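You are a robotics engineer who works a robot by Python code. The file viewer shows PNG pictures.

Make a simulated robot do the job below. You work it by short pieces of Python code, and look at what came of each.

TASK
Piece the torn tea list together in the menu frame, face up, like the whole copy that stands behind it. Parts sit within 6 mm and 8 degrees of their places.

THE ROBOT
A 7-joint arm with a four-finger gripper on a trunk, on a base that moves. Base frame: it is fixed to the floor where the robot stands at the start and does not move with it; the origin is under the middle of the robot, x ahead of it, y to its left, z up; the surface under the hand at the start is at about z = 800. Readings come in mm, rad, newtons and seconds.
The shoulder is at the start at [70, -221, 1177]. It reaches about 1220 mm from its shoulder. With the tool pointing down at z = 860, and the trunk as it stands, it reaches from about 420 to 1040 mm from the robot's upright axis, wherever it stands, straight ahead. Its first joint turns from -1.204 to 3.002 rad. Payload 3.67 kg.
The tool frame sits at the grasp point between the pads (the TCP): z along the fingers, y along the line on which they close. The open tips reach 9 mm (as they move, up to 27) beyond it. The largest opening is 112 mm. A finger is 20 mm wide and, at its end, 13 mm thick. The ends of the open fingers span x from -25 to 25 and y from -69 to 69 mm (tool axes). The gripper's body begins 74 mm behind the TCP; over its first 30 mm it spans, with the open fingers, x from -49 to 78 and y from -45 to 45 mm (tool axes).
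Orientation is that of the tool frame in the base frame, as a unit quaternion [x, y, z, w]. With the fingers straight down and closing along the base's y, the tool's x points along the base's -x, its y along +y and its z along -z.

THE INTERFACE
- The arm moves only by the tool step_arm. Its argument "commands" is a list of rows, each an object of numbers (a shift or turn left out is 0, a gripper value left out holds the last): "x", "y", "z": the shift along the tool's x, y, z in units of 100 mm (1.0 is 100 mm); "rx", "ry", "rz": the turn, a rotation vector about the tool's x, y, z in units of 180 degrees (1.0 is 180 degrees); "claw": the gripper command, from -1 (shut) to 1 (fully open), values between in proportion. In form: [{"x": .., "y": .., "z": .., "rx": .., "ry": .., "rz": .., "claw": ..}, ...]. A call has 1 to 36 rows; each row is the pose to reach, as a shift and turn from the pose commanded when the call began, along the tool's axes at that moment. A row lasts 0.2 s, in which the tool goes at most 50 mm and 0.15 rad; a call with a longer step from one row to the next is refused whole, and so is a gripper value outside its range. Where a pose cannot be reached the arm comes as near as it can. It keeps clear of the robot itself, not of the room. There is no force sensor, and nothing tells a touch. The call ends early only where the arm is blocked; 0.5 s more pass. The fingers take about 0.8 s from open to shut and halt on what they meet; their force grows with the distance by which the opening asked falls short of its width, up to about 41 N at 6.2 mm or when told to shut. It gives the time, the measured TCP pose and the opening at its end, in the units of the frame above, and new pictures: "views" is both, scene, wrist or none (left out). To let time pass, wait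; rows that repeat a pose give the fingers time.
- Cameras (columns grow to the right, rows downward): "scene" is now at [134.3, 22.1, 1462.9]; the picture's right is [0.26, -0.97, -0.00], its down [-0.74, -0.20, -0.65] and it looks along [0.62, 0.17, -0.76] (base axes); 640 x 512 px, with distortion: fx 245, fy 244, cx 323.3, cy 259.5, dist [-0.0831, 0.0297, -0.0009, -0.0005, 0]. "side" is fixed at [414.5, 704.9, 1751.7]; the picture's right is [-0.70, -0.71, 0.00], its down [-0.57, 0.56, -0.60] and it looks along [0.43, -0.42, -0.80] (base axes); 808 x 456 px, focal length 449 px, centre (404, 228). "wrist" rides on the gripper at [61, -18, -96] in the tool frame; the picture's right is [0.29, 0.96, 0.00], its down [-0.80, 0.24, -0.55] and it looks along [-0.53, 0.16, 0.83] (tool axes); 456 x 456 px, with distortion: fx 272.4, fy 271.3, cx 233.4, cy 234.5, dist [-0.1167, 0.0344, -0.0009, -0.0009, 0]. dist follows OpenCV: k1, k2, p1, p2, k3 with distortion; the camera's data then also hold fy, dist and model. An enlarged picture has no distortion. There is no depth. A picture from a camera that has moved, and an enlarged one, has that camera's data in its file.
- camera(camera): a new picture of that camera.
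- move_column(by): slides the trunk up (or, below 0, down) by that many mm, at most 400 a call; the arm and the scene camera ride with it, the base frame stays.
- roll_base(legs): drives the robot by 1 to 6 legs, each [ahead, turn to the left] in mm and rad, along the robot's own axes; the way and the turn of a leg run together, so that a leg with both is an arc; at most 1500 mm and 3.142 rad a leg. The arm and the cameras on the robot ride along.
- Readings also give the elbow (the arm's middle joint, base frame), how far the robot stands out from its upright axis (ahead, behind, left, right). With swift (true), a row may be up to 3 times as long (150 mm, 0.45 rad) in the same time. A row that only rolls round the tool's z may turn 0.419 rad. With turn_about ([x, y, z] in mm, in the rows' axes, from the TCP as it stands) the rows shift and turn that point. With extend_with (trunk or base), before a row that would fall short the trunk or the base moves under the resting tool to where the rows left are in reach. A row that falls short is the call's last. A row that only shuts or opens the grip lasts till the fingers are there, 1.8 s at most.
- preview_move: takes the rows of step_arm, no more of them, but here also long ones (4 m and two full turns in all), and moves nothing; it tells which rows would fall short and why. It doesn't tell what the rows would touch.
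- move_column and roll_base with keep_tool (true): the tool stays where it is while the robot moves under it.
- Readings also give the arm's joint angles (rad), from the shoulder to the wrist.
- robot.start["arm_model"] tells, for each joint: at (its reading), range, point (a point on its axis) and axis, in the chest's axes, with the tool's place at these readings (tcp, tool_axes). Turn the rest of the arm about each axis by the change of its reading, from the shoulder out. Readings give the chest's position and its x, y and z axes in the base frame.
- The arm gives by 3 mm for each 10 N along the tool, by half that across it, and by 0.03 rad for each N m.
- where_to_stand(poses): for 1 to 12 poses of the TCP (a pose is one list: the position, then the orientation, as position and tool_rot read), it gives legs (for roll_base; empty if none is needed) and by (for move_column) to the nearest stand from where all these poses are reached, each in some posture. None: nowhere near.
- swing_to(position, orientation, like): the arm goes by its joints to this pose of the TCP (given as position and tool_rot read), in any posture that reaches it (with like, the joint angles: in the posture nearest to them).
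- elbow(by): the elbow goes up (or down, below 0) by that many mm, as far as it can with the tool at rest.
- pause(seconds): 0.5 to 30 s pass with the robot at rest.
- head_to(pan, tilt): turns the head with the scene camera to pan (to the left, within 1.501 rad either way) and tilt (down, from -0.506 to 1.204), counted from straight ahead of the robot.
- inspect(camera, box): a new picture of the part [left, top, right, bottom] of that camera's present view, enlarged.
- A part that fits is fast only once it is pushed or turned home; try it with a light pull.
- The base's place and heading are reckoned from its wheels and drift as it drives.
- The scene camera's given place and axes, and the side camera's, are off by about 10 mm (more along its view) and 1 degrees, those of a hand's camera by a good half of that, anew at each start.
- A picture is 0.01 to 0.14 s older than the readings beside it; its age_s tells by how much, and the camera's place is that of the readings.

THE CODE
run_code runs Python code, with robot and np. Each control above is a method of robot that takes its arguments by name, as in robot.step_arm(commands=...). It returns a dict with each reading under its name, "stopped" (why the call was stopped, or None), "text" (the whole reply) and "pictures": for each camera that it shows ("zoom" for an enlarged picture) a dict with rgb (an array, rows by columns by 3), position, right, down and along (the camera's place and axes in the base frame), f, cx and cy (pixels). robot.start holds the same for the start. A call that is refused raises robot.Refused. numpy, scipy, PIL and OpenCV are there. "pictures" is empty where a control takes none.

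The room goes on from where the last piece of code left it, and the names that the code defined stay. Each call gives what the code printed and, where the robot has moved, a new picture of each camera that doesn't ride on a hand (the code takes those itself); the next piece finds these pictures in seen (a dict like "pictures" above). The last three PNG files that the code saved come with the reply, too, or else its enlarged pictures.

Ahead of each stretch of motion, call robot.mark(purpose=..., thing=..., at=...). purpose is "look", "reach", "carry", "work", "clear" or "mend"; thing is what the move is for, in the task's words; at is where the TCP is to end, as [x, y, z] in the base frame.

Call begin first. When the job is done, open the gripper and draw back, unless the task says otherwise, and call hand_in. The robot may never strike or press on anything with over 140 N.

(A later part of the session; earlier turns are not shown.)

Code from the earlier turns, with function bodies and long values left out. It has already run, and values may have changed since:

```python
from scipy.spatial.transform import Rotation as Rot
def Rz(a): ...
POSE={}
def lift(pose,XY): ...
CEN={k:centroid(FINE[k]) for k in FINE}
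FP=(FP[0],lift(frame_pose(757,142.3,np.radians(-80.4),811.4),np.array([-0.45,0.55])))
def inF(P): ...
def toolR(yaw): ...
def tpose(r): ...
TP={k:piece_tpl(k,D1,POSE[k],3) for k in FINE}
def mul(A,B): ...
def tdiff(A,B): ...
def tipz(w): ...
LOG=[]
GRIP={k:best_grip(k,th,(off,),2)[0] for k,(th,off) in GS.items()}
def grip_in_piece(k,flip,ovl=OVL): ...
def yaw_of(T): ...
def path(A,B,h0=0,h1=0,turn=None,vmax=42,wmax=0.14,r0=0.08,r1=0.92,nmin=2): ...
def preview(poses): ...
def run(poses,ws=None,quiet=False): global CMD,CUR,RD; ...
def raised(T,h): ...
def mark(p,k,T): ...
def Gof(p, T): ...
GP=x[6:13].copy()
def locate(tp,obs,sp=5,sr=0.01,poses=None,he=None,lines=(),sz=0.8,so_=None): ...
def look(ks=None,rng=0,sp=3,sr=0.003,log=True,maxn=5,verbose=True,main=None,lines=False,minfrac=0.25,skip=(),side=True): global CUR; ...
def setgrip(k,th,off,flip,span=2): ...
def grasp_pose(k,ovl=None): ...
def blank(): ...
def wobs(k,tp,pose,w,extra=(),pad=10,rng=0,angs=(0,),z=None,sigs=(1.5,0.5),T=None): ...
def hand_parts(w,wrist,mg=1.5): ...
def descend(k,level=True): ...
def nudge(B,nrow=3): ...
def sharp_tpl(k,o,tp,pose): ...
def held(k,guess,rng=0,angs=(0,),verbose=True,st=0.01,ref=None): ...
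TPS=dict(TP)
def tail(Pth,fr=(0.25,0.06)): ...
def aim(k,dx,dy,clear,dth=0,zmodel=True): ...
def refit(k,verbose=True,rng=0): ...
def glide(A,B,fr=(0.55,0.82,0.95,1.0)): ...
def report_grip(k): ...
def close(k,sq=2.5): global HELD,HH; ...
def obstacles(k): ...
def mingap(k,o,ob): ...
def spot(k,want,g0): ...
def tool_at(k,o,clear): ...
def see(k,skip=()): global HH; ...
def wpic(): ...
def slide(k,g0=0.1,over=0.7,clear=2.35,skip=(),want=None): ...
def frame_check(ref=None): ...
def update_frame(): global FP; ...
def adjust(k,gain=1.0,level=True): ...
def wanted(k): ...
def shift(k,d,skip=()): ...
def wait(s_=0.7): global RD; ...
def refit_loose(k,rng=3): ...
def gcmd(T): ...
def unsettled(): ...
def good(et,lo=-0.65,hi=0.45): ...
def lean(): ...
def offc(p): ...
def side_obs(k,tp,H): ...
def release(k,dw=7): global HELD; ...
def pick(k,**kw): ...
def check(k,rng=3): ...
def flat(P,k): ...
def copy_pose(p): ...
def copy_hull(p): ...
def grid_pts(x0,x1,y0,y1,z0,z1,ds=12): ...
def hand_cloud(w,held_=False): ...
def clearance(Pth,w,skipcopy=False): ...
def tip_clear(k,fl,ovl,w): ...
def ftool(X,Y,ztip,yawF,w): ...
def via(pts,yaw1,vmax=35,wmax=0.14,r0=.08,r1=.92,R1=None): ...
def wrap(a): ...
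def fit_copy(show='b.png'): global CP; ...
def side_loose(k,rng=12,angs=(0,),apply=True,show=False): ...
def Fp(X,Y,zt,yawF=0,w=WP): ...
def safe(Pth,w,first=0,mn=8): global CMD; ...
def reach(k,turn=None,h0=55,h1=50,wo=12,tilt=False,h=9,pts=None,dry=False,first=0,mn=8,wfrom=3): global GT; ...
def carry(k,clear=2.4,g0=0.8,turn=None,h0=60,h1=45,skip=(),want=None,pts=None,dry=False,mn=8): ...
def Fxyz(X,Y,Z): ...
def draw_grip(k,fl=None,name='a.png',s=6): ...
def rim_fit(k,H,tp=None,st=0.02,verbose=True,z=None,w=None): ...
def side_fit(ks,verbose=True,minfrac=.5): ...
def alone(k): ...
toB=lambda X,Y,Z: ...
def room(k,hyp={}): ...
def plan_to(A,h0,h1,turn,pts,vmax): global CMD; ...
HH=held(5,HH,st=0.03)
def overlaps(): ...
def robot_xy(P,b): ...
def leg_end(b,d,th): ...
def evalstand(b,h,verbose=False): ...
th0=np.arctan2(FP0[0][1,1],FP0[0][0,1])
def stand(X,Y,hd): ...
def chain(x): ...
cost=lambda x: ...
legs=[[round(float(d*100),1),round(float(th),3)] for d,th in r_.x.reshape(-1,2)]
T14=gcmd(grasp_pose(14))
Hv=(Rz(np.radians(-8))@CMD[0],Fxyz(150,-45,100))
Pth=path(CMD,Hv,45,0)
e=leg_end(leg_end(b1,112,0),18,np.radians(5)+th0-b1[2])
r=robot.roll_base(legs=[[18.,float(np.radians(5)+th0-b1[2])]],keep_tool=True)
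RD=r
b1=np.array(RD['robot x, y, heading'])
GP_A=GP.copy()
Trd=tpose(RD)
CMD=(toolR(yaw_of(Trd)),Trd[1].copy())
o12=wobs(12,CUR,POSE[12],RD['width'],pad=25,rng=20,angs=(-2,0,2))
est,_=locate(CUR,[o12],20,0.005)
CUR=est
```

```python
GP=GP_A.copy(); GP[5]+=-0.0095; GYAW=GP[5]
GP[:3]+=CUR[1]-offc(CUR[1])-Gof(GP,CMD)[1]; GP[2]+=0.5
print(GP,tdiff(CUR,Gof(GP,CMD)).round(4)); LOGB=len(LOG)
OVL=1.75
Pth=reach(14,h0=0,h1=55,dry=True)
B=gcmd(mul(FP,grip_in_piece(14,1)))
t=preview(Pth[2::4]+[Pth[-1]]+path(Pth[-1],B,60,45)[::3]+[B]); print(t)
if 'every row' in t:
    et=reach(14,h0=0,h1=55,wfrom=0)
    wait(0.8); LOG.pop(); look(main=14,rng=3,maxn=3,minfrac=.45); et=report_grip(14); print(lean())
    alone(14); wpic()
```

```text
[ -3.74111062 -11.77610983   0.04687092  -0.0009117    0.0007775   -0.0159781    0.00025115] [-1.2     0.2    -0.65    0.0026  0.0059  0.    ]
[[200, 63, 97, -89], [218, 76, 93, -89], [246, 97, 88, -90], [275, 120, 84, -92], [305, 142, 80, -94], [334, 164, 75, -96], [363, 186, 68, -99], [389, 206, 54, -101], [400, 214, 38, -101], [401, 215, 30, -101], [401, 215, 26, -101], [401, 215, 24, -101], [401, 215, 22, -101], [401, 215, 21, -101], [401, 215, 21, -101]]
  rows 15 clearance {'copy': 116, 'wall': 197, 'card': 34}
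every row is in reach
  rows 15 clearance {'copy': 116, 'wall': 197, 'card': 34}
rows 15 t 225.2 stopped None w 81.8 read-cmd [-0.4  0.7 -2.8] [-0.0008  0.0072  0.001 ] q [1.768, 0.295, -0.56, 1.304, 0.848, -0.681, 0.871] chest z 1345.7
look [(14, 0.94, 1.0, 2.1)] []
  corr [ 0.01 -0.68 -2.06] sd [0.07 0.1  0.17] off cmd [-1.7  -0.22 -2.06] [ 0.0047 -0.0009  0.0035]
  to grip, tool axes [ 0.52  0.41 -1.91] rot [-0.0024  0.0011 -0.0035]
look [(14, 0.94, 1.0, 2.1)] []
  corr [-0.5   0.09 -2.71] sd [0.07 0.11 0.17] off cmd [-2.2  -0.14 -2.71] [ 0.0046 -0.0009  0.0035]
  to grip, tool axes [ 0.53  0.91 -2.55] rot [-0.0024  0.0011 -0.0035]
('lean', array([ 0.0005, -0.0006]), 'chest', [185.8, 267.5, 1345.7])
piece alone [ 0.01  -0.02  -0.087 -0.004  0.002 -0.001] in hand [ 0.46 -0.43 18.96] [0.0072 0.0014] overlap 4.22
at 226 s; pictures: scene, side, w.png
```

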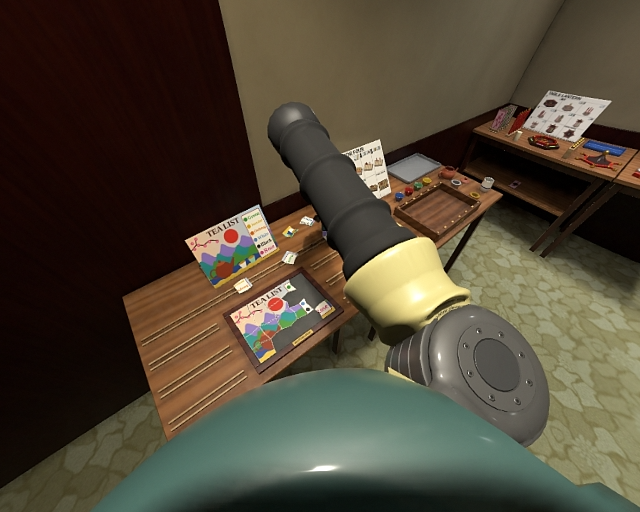

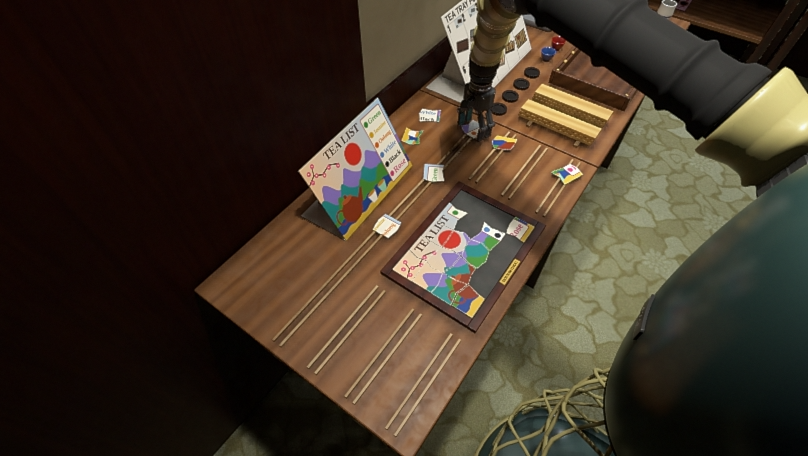

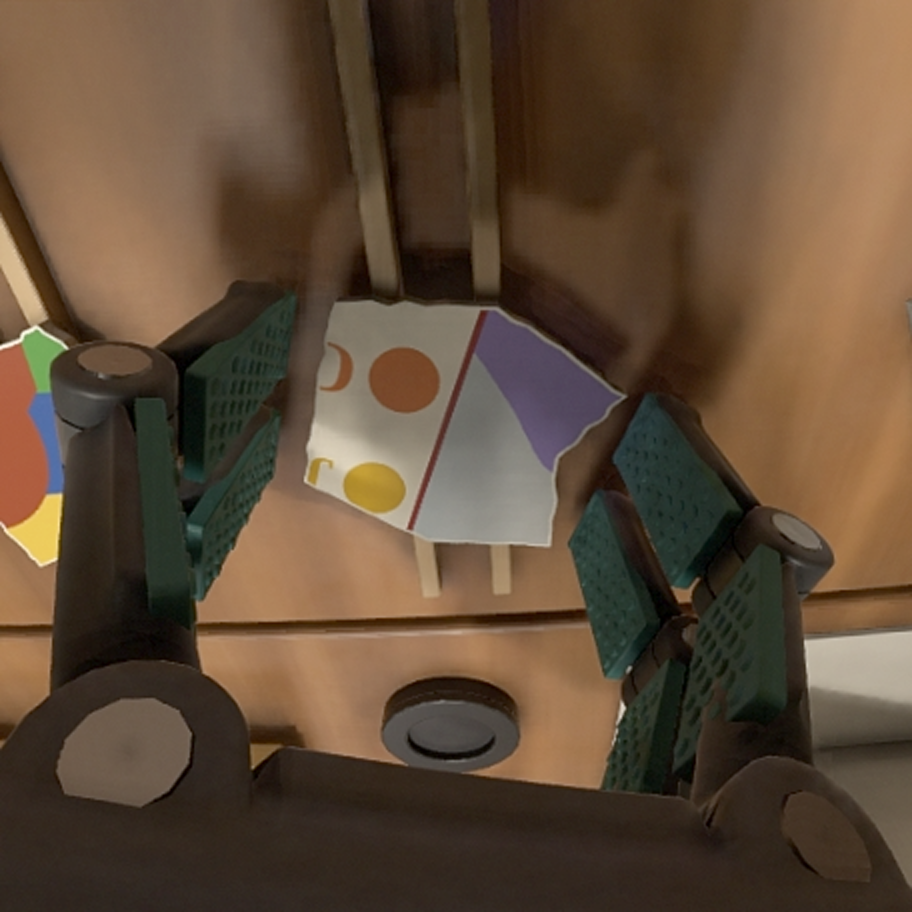

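```python
print(tdiff(tpose(RD),CMD).round(4))
et=adjust(14,0.9); alone(14)
if not good(et,lo=-0.6,hi=0.3):
    wait(0.8); LOG.pop(); look(main=14,rng=3,maxn=3,minfrac=.45); et=report_grip(14); print(tdiff(tpose(RD),CMD).round(4))
if good(et,lo=-0.6,hi=0.3): close(14); TP[14]=TPS[14]; HH=held(14,HH); overlaps()
else: blank()
```

```text
[-0.9004  1.2774 -3.2337 -0.0008  0.0072  0.001 ]
rows 4 t 226.8 stopped None w 81.8 read-cmd [-0.1 -0.2 -3.1] [-0.0008  0.0072  0.001 ] q [1.773, 0.293, -0.562, 1.307, 0.846, -0.681, 0.871] chest z 1345.7
look [(14, 0.94, 1.0, 2.1)] []
  corr [-0.18  0.12 -2.06] sd [0.08 0.11 0.17] off cmd [-2.38 -0.02 -2.06] [ 0.0046 -0.0009  0.0034]
  to grip, tool axes [0.17 0.62 0.39] rot [-0.0024  0.0011 -0.0034]
piece alone [ 0.009 -0.027 -0.101 -0.005  0.002 -0.001] in hand [ 0.09 -0.72 21.92] [0.0074 0.0013] overlap 1.26
look [(14, 0.94, 1.0, 2.1)] []
  corr [-0.06  0.03 -2.01] sd [0.08 0.11 0.17] off cmd [-2.44  0.   -2.01] [ 0.0046 -0.0009  0.0034]
  to grip, tool axes [0.15 0.68 0.44] rot [-0.0024  0.0011 -0.0034]
[-0.2392 -0.2041 -3.1339 -0.0008  0.0072  0.001 ]
at 228 s; pictures: scene, side, x.png
```

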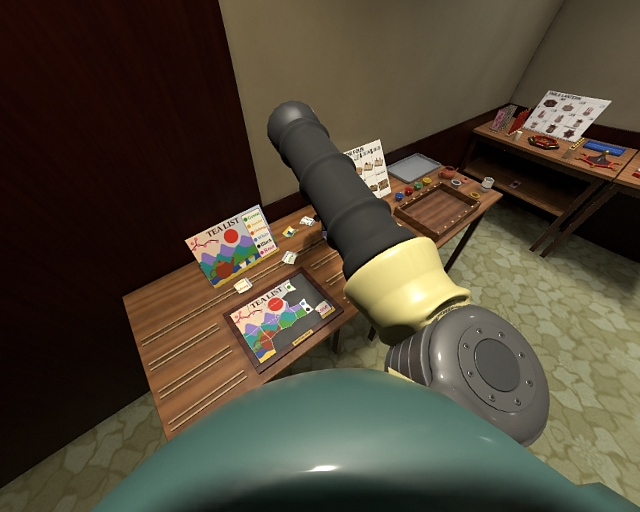

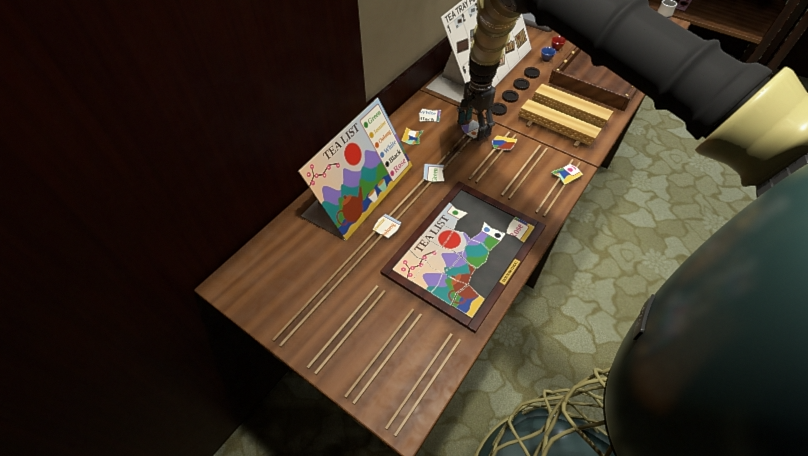

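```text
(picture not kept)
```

```python
CMD=(Rot.from_rotvec([0.0005,0.0055,0]).as_matrix()@CMD[0],CMD[1]+[-0.3,0.3,-2.6])
GP[:3]+=[-0.3,-0.35,0.75]
print(tdiff(CUR,Gof(GP,CMD)).round(4))
et=adjust(14,1.1); alone(14)
if good(et,lo=-0.7,hi=0.3): close(14); TP[14]=TPS[14]; HH=held(14,HH); overlaps()
else: blank()
```

```text
[-1.8427  0.0493 -0.1621  0.004  -0.0064  0.0034]
rows 4 t 228.5 stopped None w 81.8 read-cmd [0.1 0.2 0.2] [-0.0013  0.0017  0.001 ] q [1.77, 0.293, -0.562, 1.304, 0.846, -0.682, 0.873] chest z 1345.7
look [(14, 0.94, 1.0, 2.5)] []
  corr [ 0.52  0.35 -0.42] sd [0.08 0.11 0.17] off cmd [-1.32  0.4  -0.42] [ 0.0038 -0.0033  0.0028]
  to grip, tool axes [-0.38 -0.22 -0.3 ] rot [-0.0022 -0.002  -0.0028]
piece alone [ 0.024 -0.04  -0.123 -0.005  0.004 -0.001] in hand [-0.45 -1.47 21.25] [0.0072 0.0011] overlap 1.93
  before [-0.42 -1.5  21.12] [ 0.0018 -0.0024]
rows 1 t 229.1 stopped None w 69.6 read-cmd [ 0.6 -0.2  0.6] [0.0015 0.0014 0.001 ] q [1.77, 0.293, -0.562, 1.302, 0.846, -0.684, 0.873] chest z 1345.7
held 14 fit 1.00 res 2.5 edges 107/0.17 centre [-0.25 -1.49 21.19] normal [-0.006  -0.0251] y -35.05 34.92 w/2 34.8 overlap 1.24 3.09 turn 0.19
held 14 fit 0.94 res 1.4 edges 108/0.17 centre [-0.29 -1.47 21.32] normal [-0.0019 -0.0242] y -35.03 34.95 w/2 34.8 overlap 1.11 2.84 turn 0.03
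  finger (side,x): gap, overlap range [(-1.0, -25.0, -0.13, 1.08, 1.09), (-1.0, 5.0, -0.23, 1.11, 1.14), (1.0, -25.0, 0.35, 2.73, 2.74), (1.0, 5.0, -0.15, 2.83, 2.84)]
at 229 s; pictures: scene, side, tips.png
```

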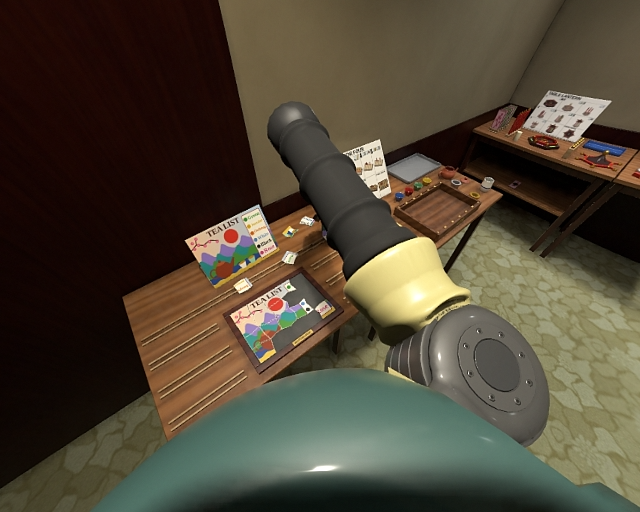

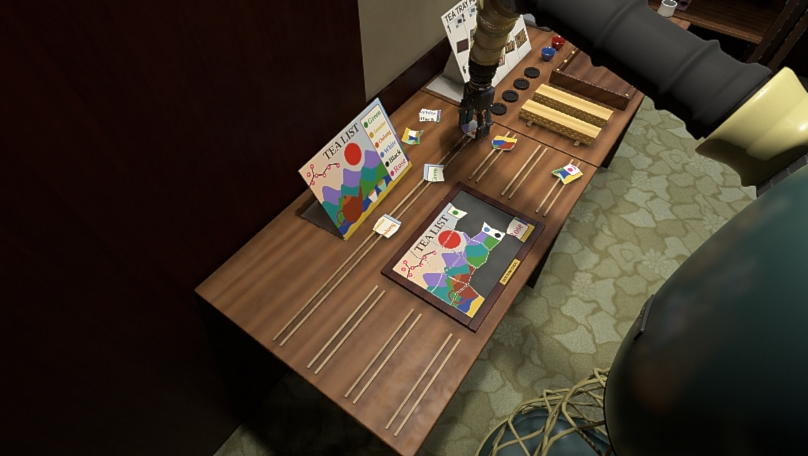

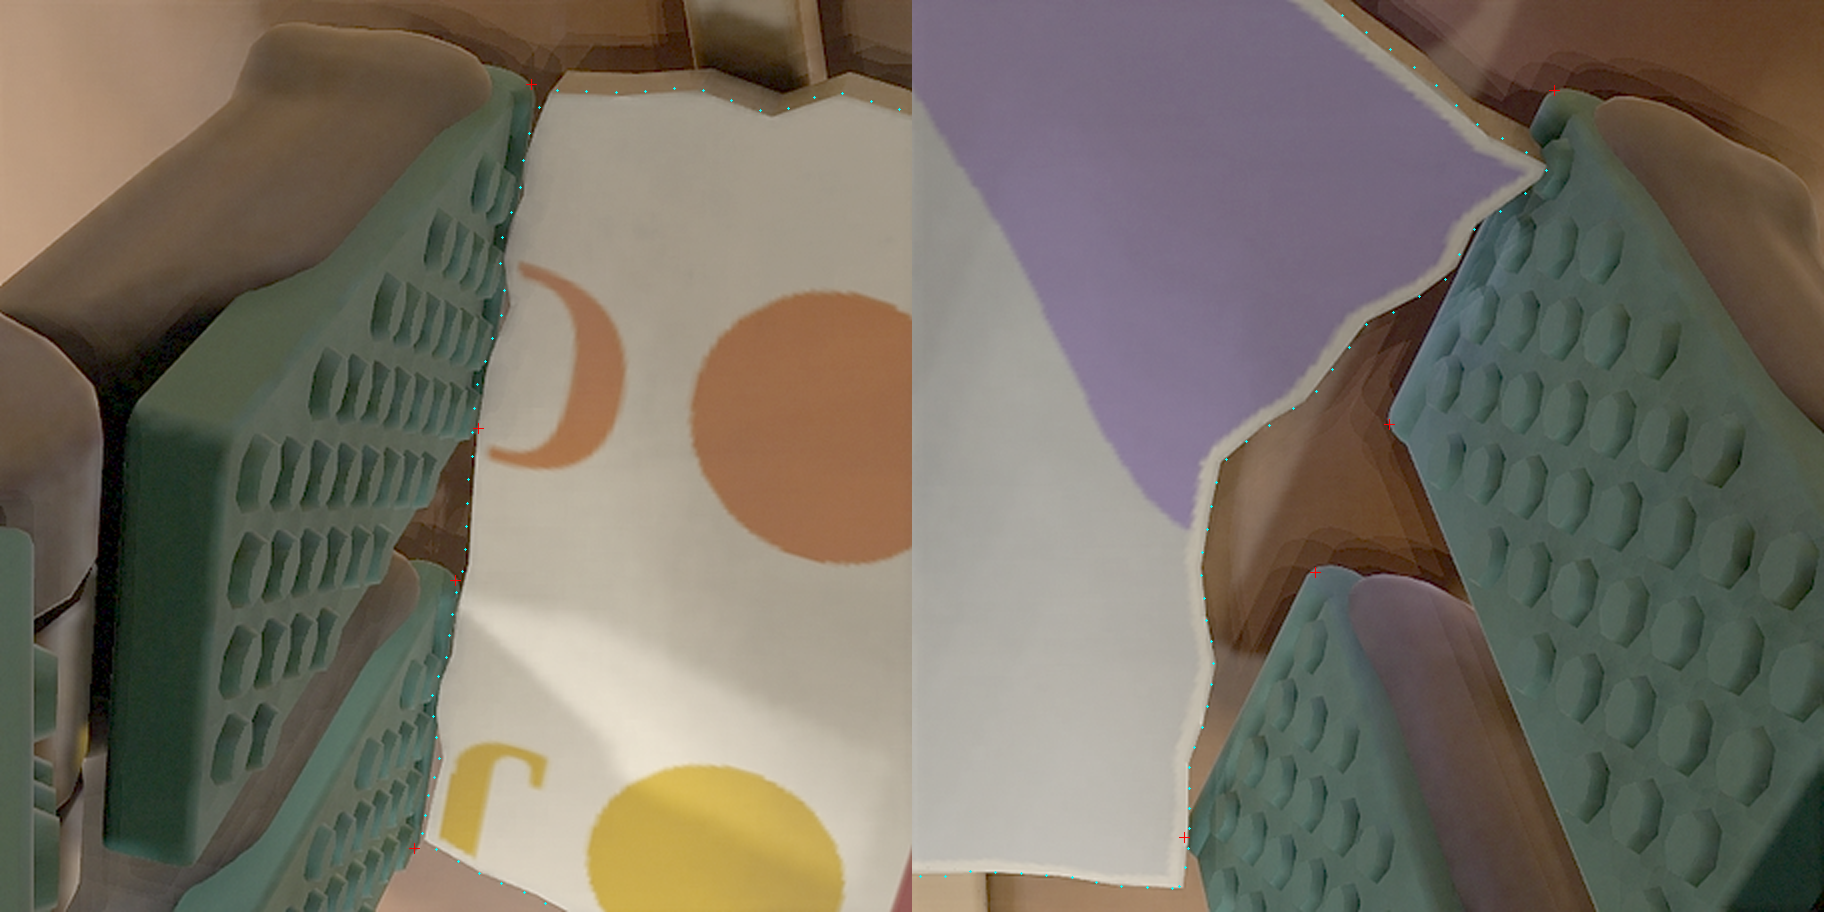

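```python
update_frame(); side_fit([11,6,9,1,5,2])
print(room(14))
Pth=carry(14,g0=0.6,dry=True)
mark('carry',14,Pth[-1]); run(Pth[:2]); HH=held(14,HH,rng=3); overlaps()
ov=tipz(RD['width'])-lift(HH,CEN[14])[2]
if ov>1.6 and RD['width']>69:
    run(Pth[2:]); see(14)
    if unsettled(): wait(0.8); LOG.pop(); see(14)
wpic()
```

```text
frame shift [-0.57  0.25] turn -0.003 edges 7
  side 11 [-0.38  0.18  0.46] -> [-0.39  0.17  0.46] res 3.0 fit 1.0 frac 1.0
  side 6 [-0.93  0.16 -0.35] -> [-0.93  0.15 -0.36] res 4.2 fit 1.0 frac 1.0
  side 9 [-0.83  0.73  0.21] -> [-0.83  0.72  0.21] res 2.1 fit 0.98 frac 1.0
  side 1 [-1.04 -0.23  0.51] -> [-1.04 -0.24  0.5 ] res 3.5 fit 0.99 frac 1.0
  side 5 [ 0.32 -0.3  -0.42] -> [ 0.21 -0.37 -0.5 ] res 4.0 fit 0.99 frac 1.0
  side 2 [-0.63  0.15  0.13] -> [-0.63  0.14  0.13] res 1.5 fit 1.0 frac 1.0
(array([0.02, 0.67, 0.93]), np.float64(0.71))
  target [-0.11  0.49  0.71] gap 0.6
[[399, 214, 29, -101], [383, 205, 43, -100], [357, 191, 53, -92], [335, 179, 59, -84], [314, 167, 63, -77], [293, 156, 65, -69], [273, 145, 67, -61], [253, 134, 69, -53], [233, 123, 69, -45], [214, 112, 70, -37], [194, 101, 70, -30], [174, 90, 69, -22], [153, 79, 68, -14], [132, 67, 66, -6], [110, 55, 62, 2], [85, 41, 56, 9], [67, 31, 46, 11], [64, 30, 39, 11], [64, 30, 35, 11], [64, 30, 32, 11], [64, 30, 31, 11], [64, 30, 30, 11], [64, 30, 30, 11]]
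  rows 23 clearance {'copy': 96, 'wall': 199, 'card': 35}
rows 2 t 230.0 stopped None w 69.6 read-cmd [-0.6 -0.5 -0.2] [0.0001 0.0002 0.0015] q [1.831, 0.272, -0.559, 1.386, 0.84, -0.653, 0.834] chest z 1345.1
held 14 fit 0.94 res 2.0 edges 108/0.17 centre [-0.27 -1.48 21.3 ] normal [-0.0021 -0.0236] y -35.04 34.95 w/2 34.8 overlap 1.16 2.84 turn 0.02
  finger (side,x): gap, overlap range [(-1.0, -25.0, -0.15, 1.12, 1.13), (-1.0, 5.0, -0.24, 1.16, 1.19), (1.0, -25.0, 0.37, 2.72, 2.73), (1.0, 5.0, -0.15, 2.83, 2.84)]
rows 21 t 234.2 stopped None w 69.6 read-cmd [-0.4 -0.8  2.1] [ 0.0036  0.0044 -0.0015] q [2.037, 0.19, -0.082, 2.077, 0.182, 0.047, -0.351] chest z 1347.0
held 14 fit 0.92 res 1.4 edges 90/0.09 centre [-0.23 -1.45 21.52] normal [-0.0051 -0.0303] y -35.01 34.95 w/2 34.8 overlap 0.74 2.93 turn -0.06
  side not usable None
look [(1, 0.99, 0.97, 1.8), (6, 1.0, 0.92, 1.5), (9, 0.98, 0.81, 1.6), (13, 0.99, 0.59, 8.3), (7, 0.99, 0.39, 1.8)] [('Rin', 12, -0.03), ('Rin', 4, -0.11), ('Tout', 12, -0.13), ('Tout', 6, -0.08)]
  corr [0.84 0.99 0.67] sd [0.03 0.02 0.03] off cmd [-1.28  0.62  0.67] [ 0.0044  0.0031 -0.0001]
  piece off [-0.64  0.35  4.93  0.74] gaps {2: 1.36, 11: 0.11, 6: 2.19, 9: 0.88, 1: 0.8} tips above faces 3.0 3.45 bottom -0.39 2.37
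held 14 fit 0.92 res 1.2 edges 89/0.09 centre [-0.23 -1.45 21.52] normal [-0.0054 -0.0314] y -35.02 34.94 w/2 34.8 overlap 0.7 2.98 turn -0.01
  side not usable None
look [(1, 0.99, 0.98, 1.9), (6, 1.0, 0.92, 1.5), (9, 0.98, 0.81, 1.5), (13, 0.99, 0.59, 8.8), (7, 0.99, 0.39, 1.8)] [('Rin', 11, 0.01), ('Rin', 4, -0.09), ('Tout', 12, -0.14), ('Tout', 6, -0.08)]
  corr [ 0.03 -0.08  0.87] sd [0.03 0.02 0.03] off cmd [-1.25  0.54  0.87] [ 0.0045  0.0029 -0.0003]
  piece off [-0.56  0.37  5.13  0.73] gaps {2: 1.39, 11: 0.2, 6: 2.26, 9: 0.9, 1: 0.76} tips above faces 3.2 3.64 bottom -0.23 2.61
at 235 s; pictures: scene, side, w.png
```

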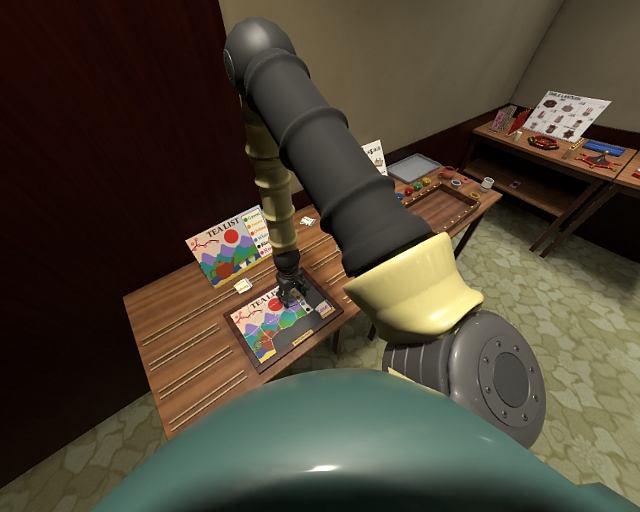

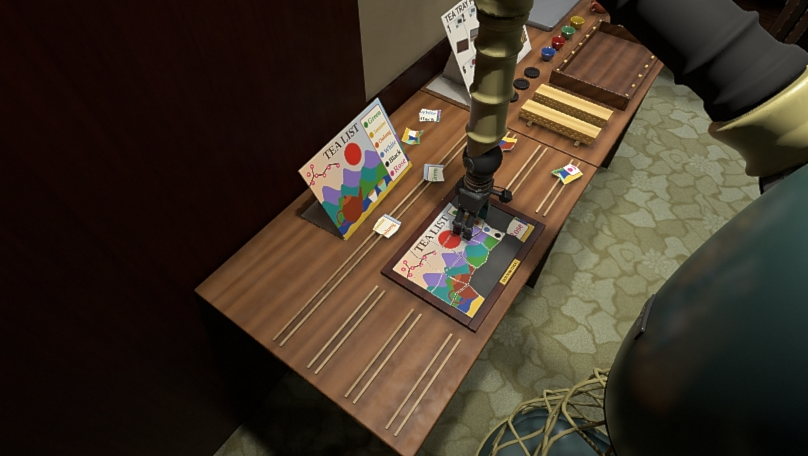

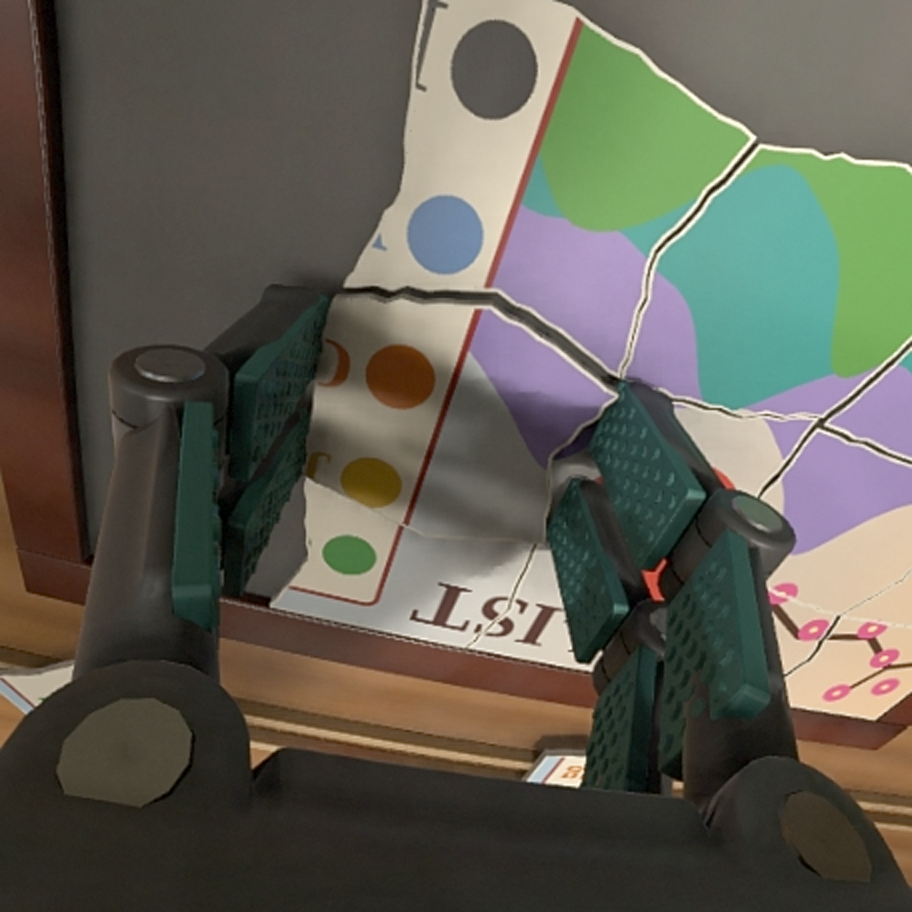

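```python
g=shift(14,[0.35,0.05,-1.0])
if min(g.values())>0.05:
    release(14,dw=6); P=check(14); print(flat(P,14))
else: wpic()
```

```text
rows 3 t 235.7 stopped None w 69.6 read-cmd [ 0.4 -0.3  1.1] [ 0.0055  0.0046 -0.0015] q [2.033, 0.192, -0.08, 2.075, 0.182, 0.049, -0.351] chest z 1347.0
held 14 fit 0.93 res 1.2 edges 90/0.09 centre [-0.2  -1.46 21.49] normal [-0.0064 -0.0327] y -35.02 34.93 w/2 34.8 overlap 0.69 3.08 turn -0.02
  side not usable None
look [(1, 0.99, 0.96, 2.3), (6, 1.0, 0.91, 1.8), (9, 0.98, 0.83, 1.5), (13, 0.99, 0.59, 7.5), (7, 0.99, 0.39, 1.9)] [('Rin', 12, 0.04), ('Rin', 3, -0.13), ('Tout', 12, -0.12), ('Tout', 6, -0.08)]
  corr [-0.34  0.2   0.36] sd [0.03 0.03 0.03] off cmd [-1.59  0.75  0.36] [ 0.0046  0.0033 -0.0002]
  piece off [-0.46  0.08  3.65  0.75] gaps {2: 1.69, 11: 0.12, 6: 2.12, 9: 1.21, 1: 0.47} tips above faces 1.68 2.15 bottom -1.79 1.22
rows 1 t 236.3 stopped None w 75.2 read-cmd [ 0.7 -0.6  0.7] [ 0.0055  0.0046 -0.0015] q [2.033, 0.192, -0.08, 2.075, 0.182, 0.047, -0.351] chest z 1347.0
placed 14 fit 0.93 side None off [-0.37 -0.16  0.09  1.18] face z -0.03 0.21 gaps {2: 2.02, 11: -0.07, 6: 2.05, 9: 1.53, 1: 0.21}
True
at 236 s; pictures: scene, side, w.png
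```

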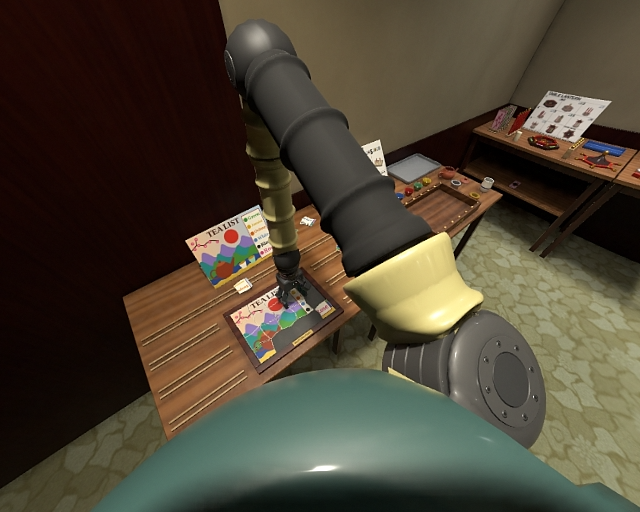

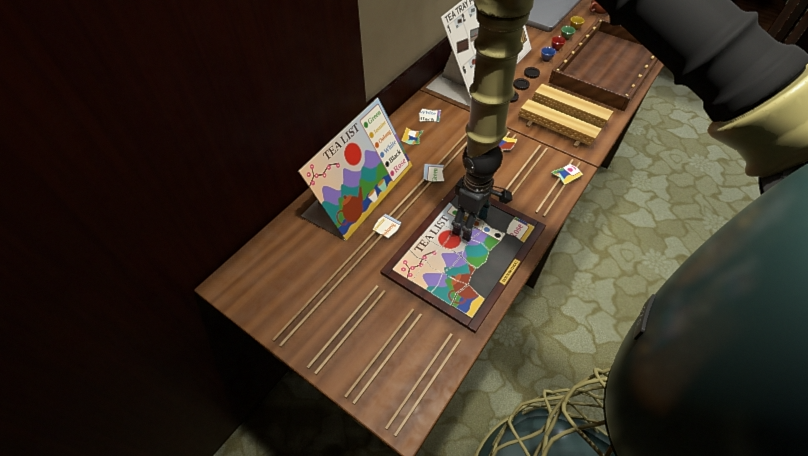

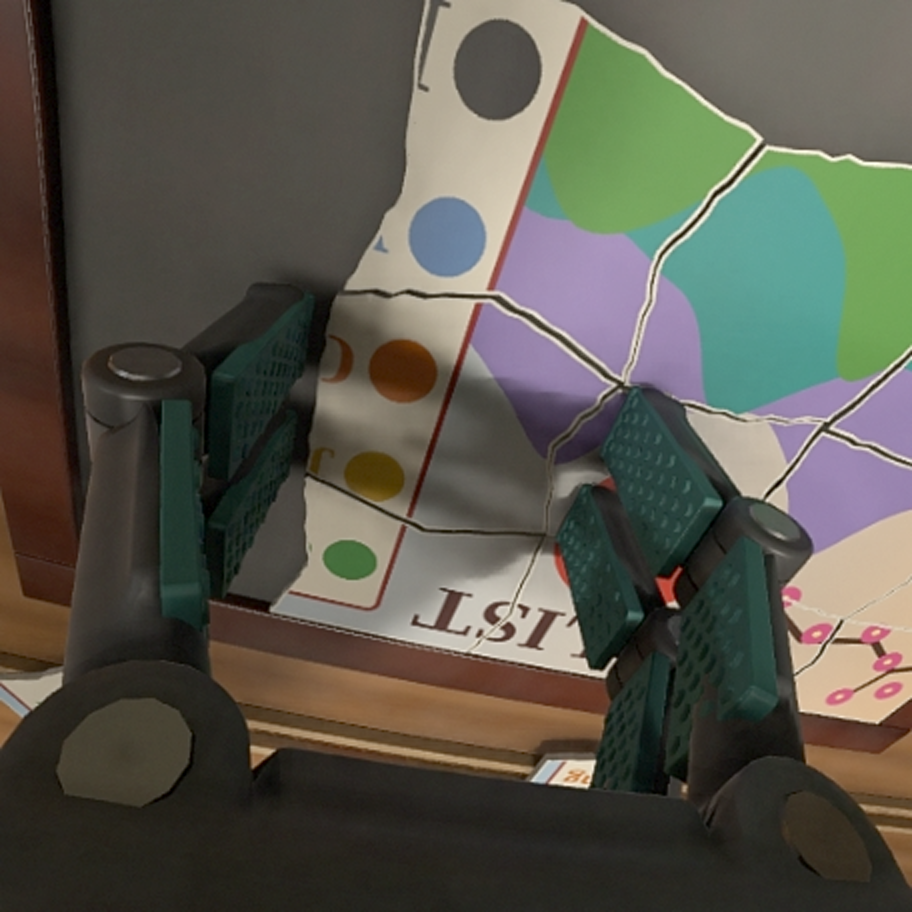

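```python
def offc(p): return np.array([-1.5,0.4,0.1])
look(rng=3,lines=True,log=False,verbose=False)
OVL=1.75; UP0=0
setgrip(16,90,1,0)
Pth=reach(16,dry=True)
B=gcmd(mul(FP,grip_in_piece(16,0)))
t=preview(Pth[2::4]+[Pth[-1]]+path(Pth[-1],B,60,45)[::3]+[B]); print(t)
def grab(k,lo=-0.6,hi=0.35,**kw):
    global HH
    et=reach(k,**kw)
    wait(0.8); LOG.pop(); look(main=k,rng=3,maxn=3,minfrac=.45); et=report_grip(k); print(lean()); alone(k)
    if good(et,lo=lo,hi=hi): shut(k); return True
    wpic(); return False
def shut(k):
    global HH
    close(k); TP[k]=TPS[k]; HH=held(k,HH,st=0.02); overlaps()
if 'every row' in t: grab(16)
```

```text
16 th 90.0 off 1 w 57.1 stab 16 cover 24 [ 7. 24.] [-25.  23.] yaw 29 -> -80 rim clearance 73.1 -15.2
[[66, 30, 36, 11], [84, 35, 50, 12], [119, 43, 60, 13], [156, 51, 66, 15], [193, 60, 69, 18], [231, 69, 70, 20], [268, 78, 69, 22], [306, 87, 66, 25], [343, 96, 61, 27], [378, 104, 52, 29], [396, 108, 39, 29], [399, 109, 32, 29], [399, 109, 28, 29], [399, 109, 25, 29], [399, 109, 24, 29], [399, 109, 23, 29], [399, 109, 23, 29]]
  rows 17 clearance {'copy': 170, 'wall': 307, 'card': 1000000000}
every row is in reach
  rows 17 clearance {'copy': 170, 'wall': 307, 'card': 1000000000}
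rows 17 t 240.2 stopped None w 69.1 read-cmd [-0.6  0.7  0.2] [ 0.0014  0.0024 -0.0003] q [2.032, 0.668, -0.241, 1.587, -0.159, -0.347, -0.824] chest z 1347.2
look [(16, 0.92, 1.0, 2.2)] []
  corr [ 0.13 -0.03 -0.81] sd [0.11 0.1  0.2 ] off cmd [-1.23  0.4  -0.81] [ 0.0013 -0.0004 -0.0015]
  to grip, tool axes [ 0.23  0.13 -0.91] rot [-0.     -0.0003  0.0015]
look [(16, 0.92, 1.0, 2.1)] []
  corr [ 0.06 -0.01 -0.85] sd [0.11 0.1  0.2 ] off cmd [-1.18  0.38 -0.85] [ 0.0012 -0.0003 -0.0015]
  to grip, tool axes [ 0.28  0.17 -0.95] rot [ 0.0001 -0.0004  0.0015]
('lean', array([ 0.0005, -0.0007]), 'chest', [185.9, 266.5, 1347.2])
piece alone [-0.07  -0.045  0.197 -0.004  0.002 -0.   ] in hand [ 1.35 -1.77 22.33] [-0.0031  0.0032] overlap 2.9
at 241 s; pictures: scene, side, w.png
```

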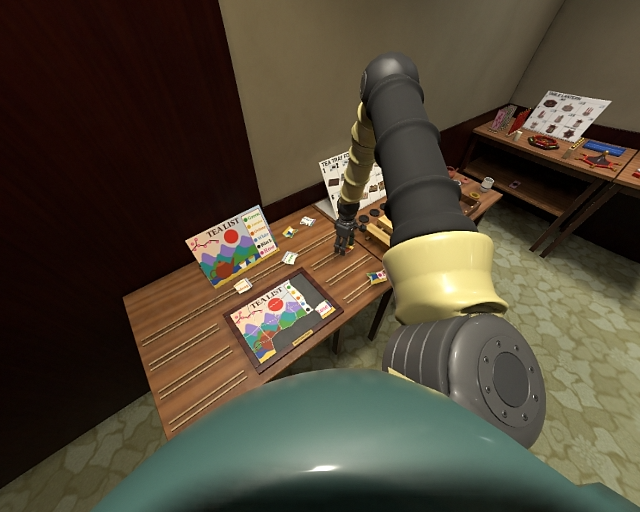

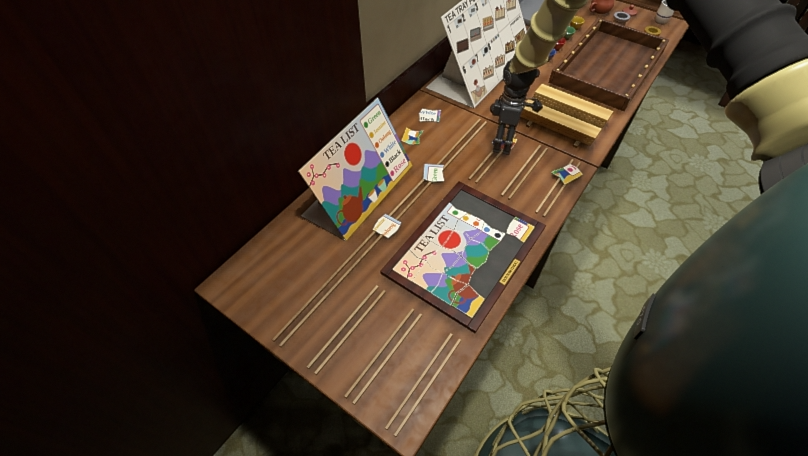

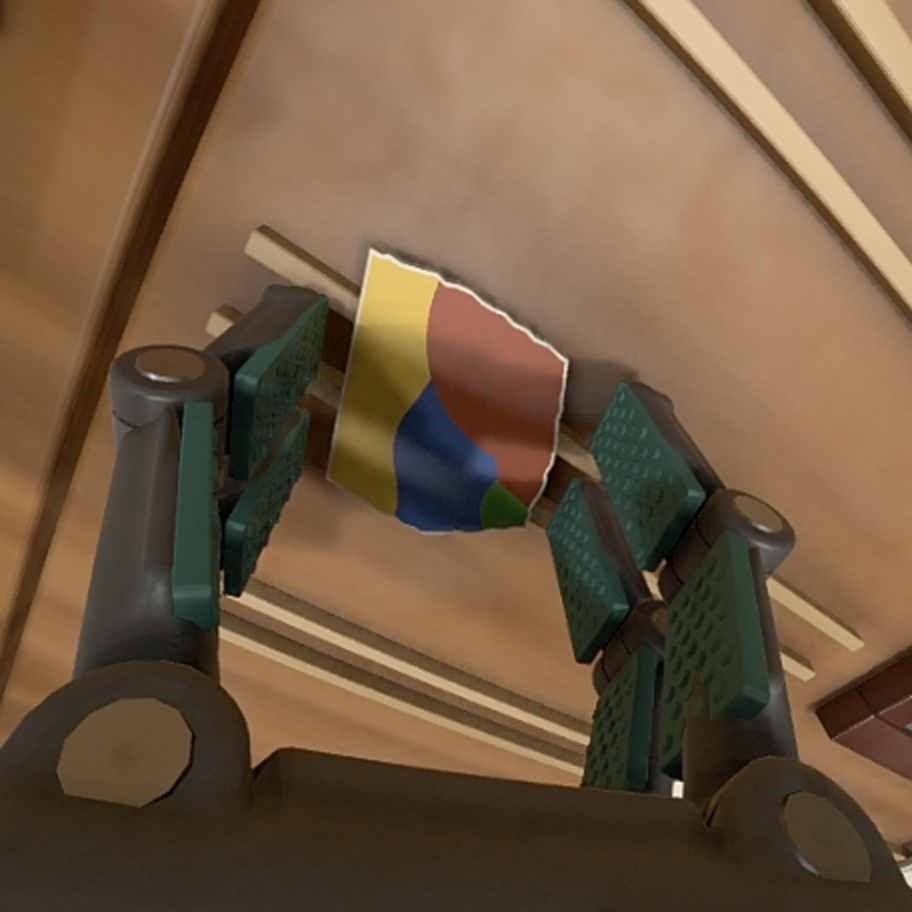

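```python
et=adjust(16,0.8); alone(16)
if good(et,lo=-0.6,hi=0.4): shut(16)
else: blank()
```

```text
rows 4 t 241.9 stopped None w 69.1 read-cmd [-1.   0.   0.1] [ 0.0014  0.0024 -0.0003] q [2.035, 0.668, -0.243, 1.588, -0.159, -0.347, -0.824] chest z 1349.3
look [(16, 0.95, 1.0, 2.2)] []
  corr [-0.32 -0.14 -0.51] sd [0.1  0.1  0.19] off cmd [-1.49  0.24 -0.51] [ 0.0027 -0.0007 -0.0013]
  to grip, tool axes [-0.2   0.06  0.15] rot [-0.0013 -0.      0.0013]
piece alone [-0.08  -0.05   0.251 -0.006  0.002 -0.001] in hand [ 0.9  -1.91 23.37] [-0.0057  0.0058] overlap 1.86
  before [ 0.81 -1.91 23.62] [-0.0006  0.0012]
rows 1 t 242.5 stopped None w 55.9 read-cmd [1.  0.3 0.2] [ 0.0014  0.0024 -0.0003] q [2.035, 0.668, -0.241, 1.587, -0.159, -0.351, -0.824] chest z 1349.3
held 16 fit 0.96 res 1.6 edges 82/0.17 centre [ 1.64 -1.62 24.13] normal [ 0.0029 -0.0011] y -28.31 28.8 w/2 27.95 overlap 1.28 1.3 turn 0.33
held 16 fit 0.91 res 3.5 edges 81/0.17 centre [ 1.57 -1.59 24.28] normal [0.0073 0.0055] y -28.29 28.82 w/2 27.95 overlap 1.41 1.0 turn 0.02
  finger (side,x): gap, overlap range [(-1.0, -25.0, -0.34, 1.29, 1.42), (-1.0, 5.0, -0.19, 1.07, 1.21), (1.0, -25.0, -0.87, 0.99, 1.11), (1.0, 5.0, 0.92, 0.91, 0.91)]
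at 243 s; pictures: scene, side, tips.png
```

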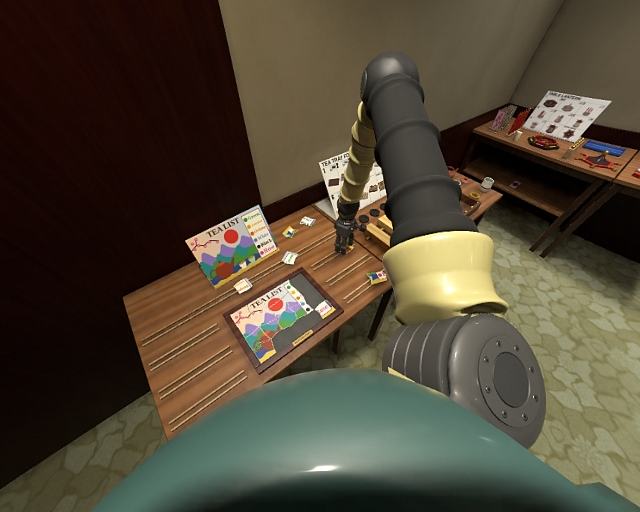

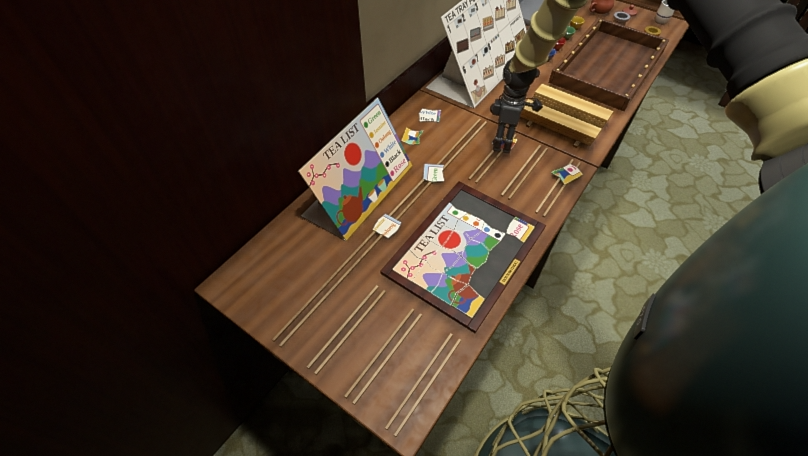

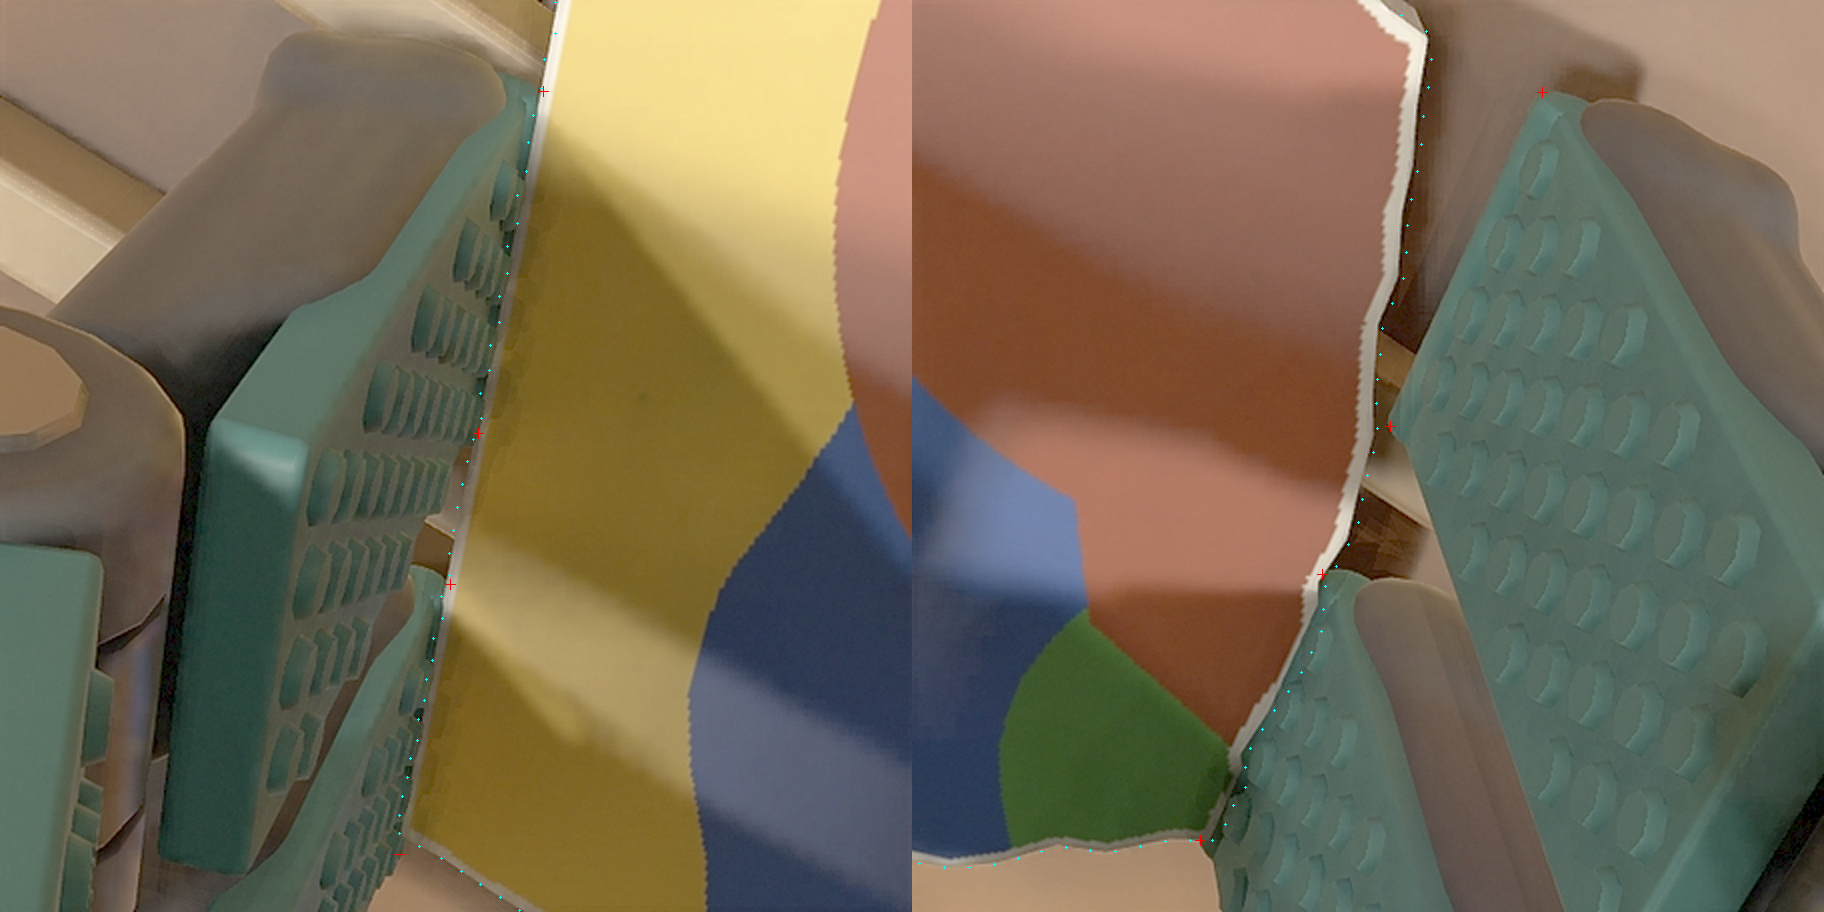

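```python
GRIP[16]['w']=56.4
POSE16=POSE[16]; HELD=None
robot.mark(purpose='mend',thing='torn piece of the tea list',at=[float(x) for x in raised(CMD,-0.8)[1]])
B=raised(CMD,-0.8); run([CMD,B,B],[60.5,None,None])
look(main=16,rng=3,maxn=3,minfrac=.45); refit_loose(16); look(main=16,rng=3,maxn=3,minfrac=.45); GT=grasp_pose(16); et=report_grip(16); alone(16)
if -0.9<et[2]<0.15: shut(16)
else: wpic()
```

```text
rows 3 t 243.5 stopped None w 60.2 read-cmd [-1.5  0.8 -0.2] [ 0.0033  0.003  -0.0003] q [2.035, 0.67, -0.241, 1.588, -0.159, -0.349, -0.824] chest z 1349.3
look [(16, 0.91, 1.0, 2.2)] []
  corr [-0.12  0.05  0.01] sd [0.12 0.11 0.2 ] off cmd [-1.61  0.29  0.01] [ 0.0018 -0.0001  0.0042]
  loose 16 [-0.005 -0.001 -0.   ]
look [(16, 0.91, 1.0, 2.2)] []
  corr [-0.   -0.    0.01] sd [0.12 0.11 0.2 ] off cmd [-1.62  0.29  0.01] [ 0.0018 -0.0002  0.0039]
  to grip, tool axes [-0.28 -0.05 -0.21] rot [-0.0005 -0.0005 -0.0042]
piece alone [-0.06  -0.024  0.167 -0.006  0.    -0.001] in hand [ 0.79 -1.99 23.18] [-0.0029  0.006 ] overlap 2.13
  before [ 0.72 -2.   23.35] [0.0002 0.0007]
rows 1 t 244.1 stopped None w 56.0 read-cmd [-1.2  0.9 -0.3] [ 0.0028  0.0049 -0.0003] q [2.033, 0.668, -0.241, 1.587, -0.159, -0.351, -0.824] chest z 1349.3
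held 16 fit 0.99 res 0.4 edges 84/0.25 centre [ 0.96 -1.6  23.45] normal [ 0.0005 -0.0015] y -28.29 28.82 w/2 28.0 overlap 1.88 1.96 turn 0.01
held 16 fit 0.91 res 3.3 edges 81/0.17 centre [ 0.82 -1.54 23.7 ] normal [0.0045 0.0103] y -28.26 28.86 w/2 28.0 overlap 2.04 1.39 turn 0.08
  finger (side,x): gap, overlap range [(-1.0, -25.0, -0.26, 1.96, 2.04), (-1.0, 5.0, -0.09, 1.82, 1.91), (1.0, -25.0, -0.86, 1.39, 1.46), (1.0, 5.0, 1.33, 1.35, 1.35)]
at 244 s; pictures: scene, side, tips.png
```

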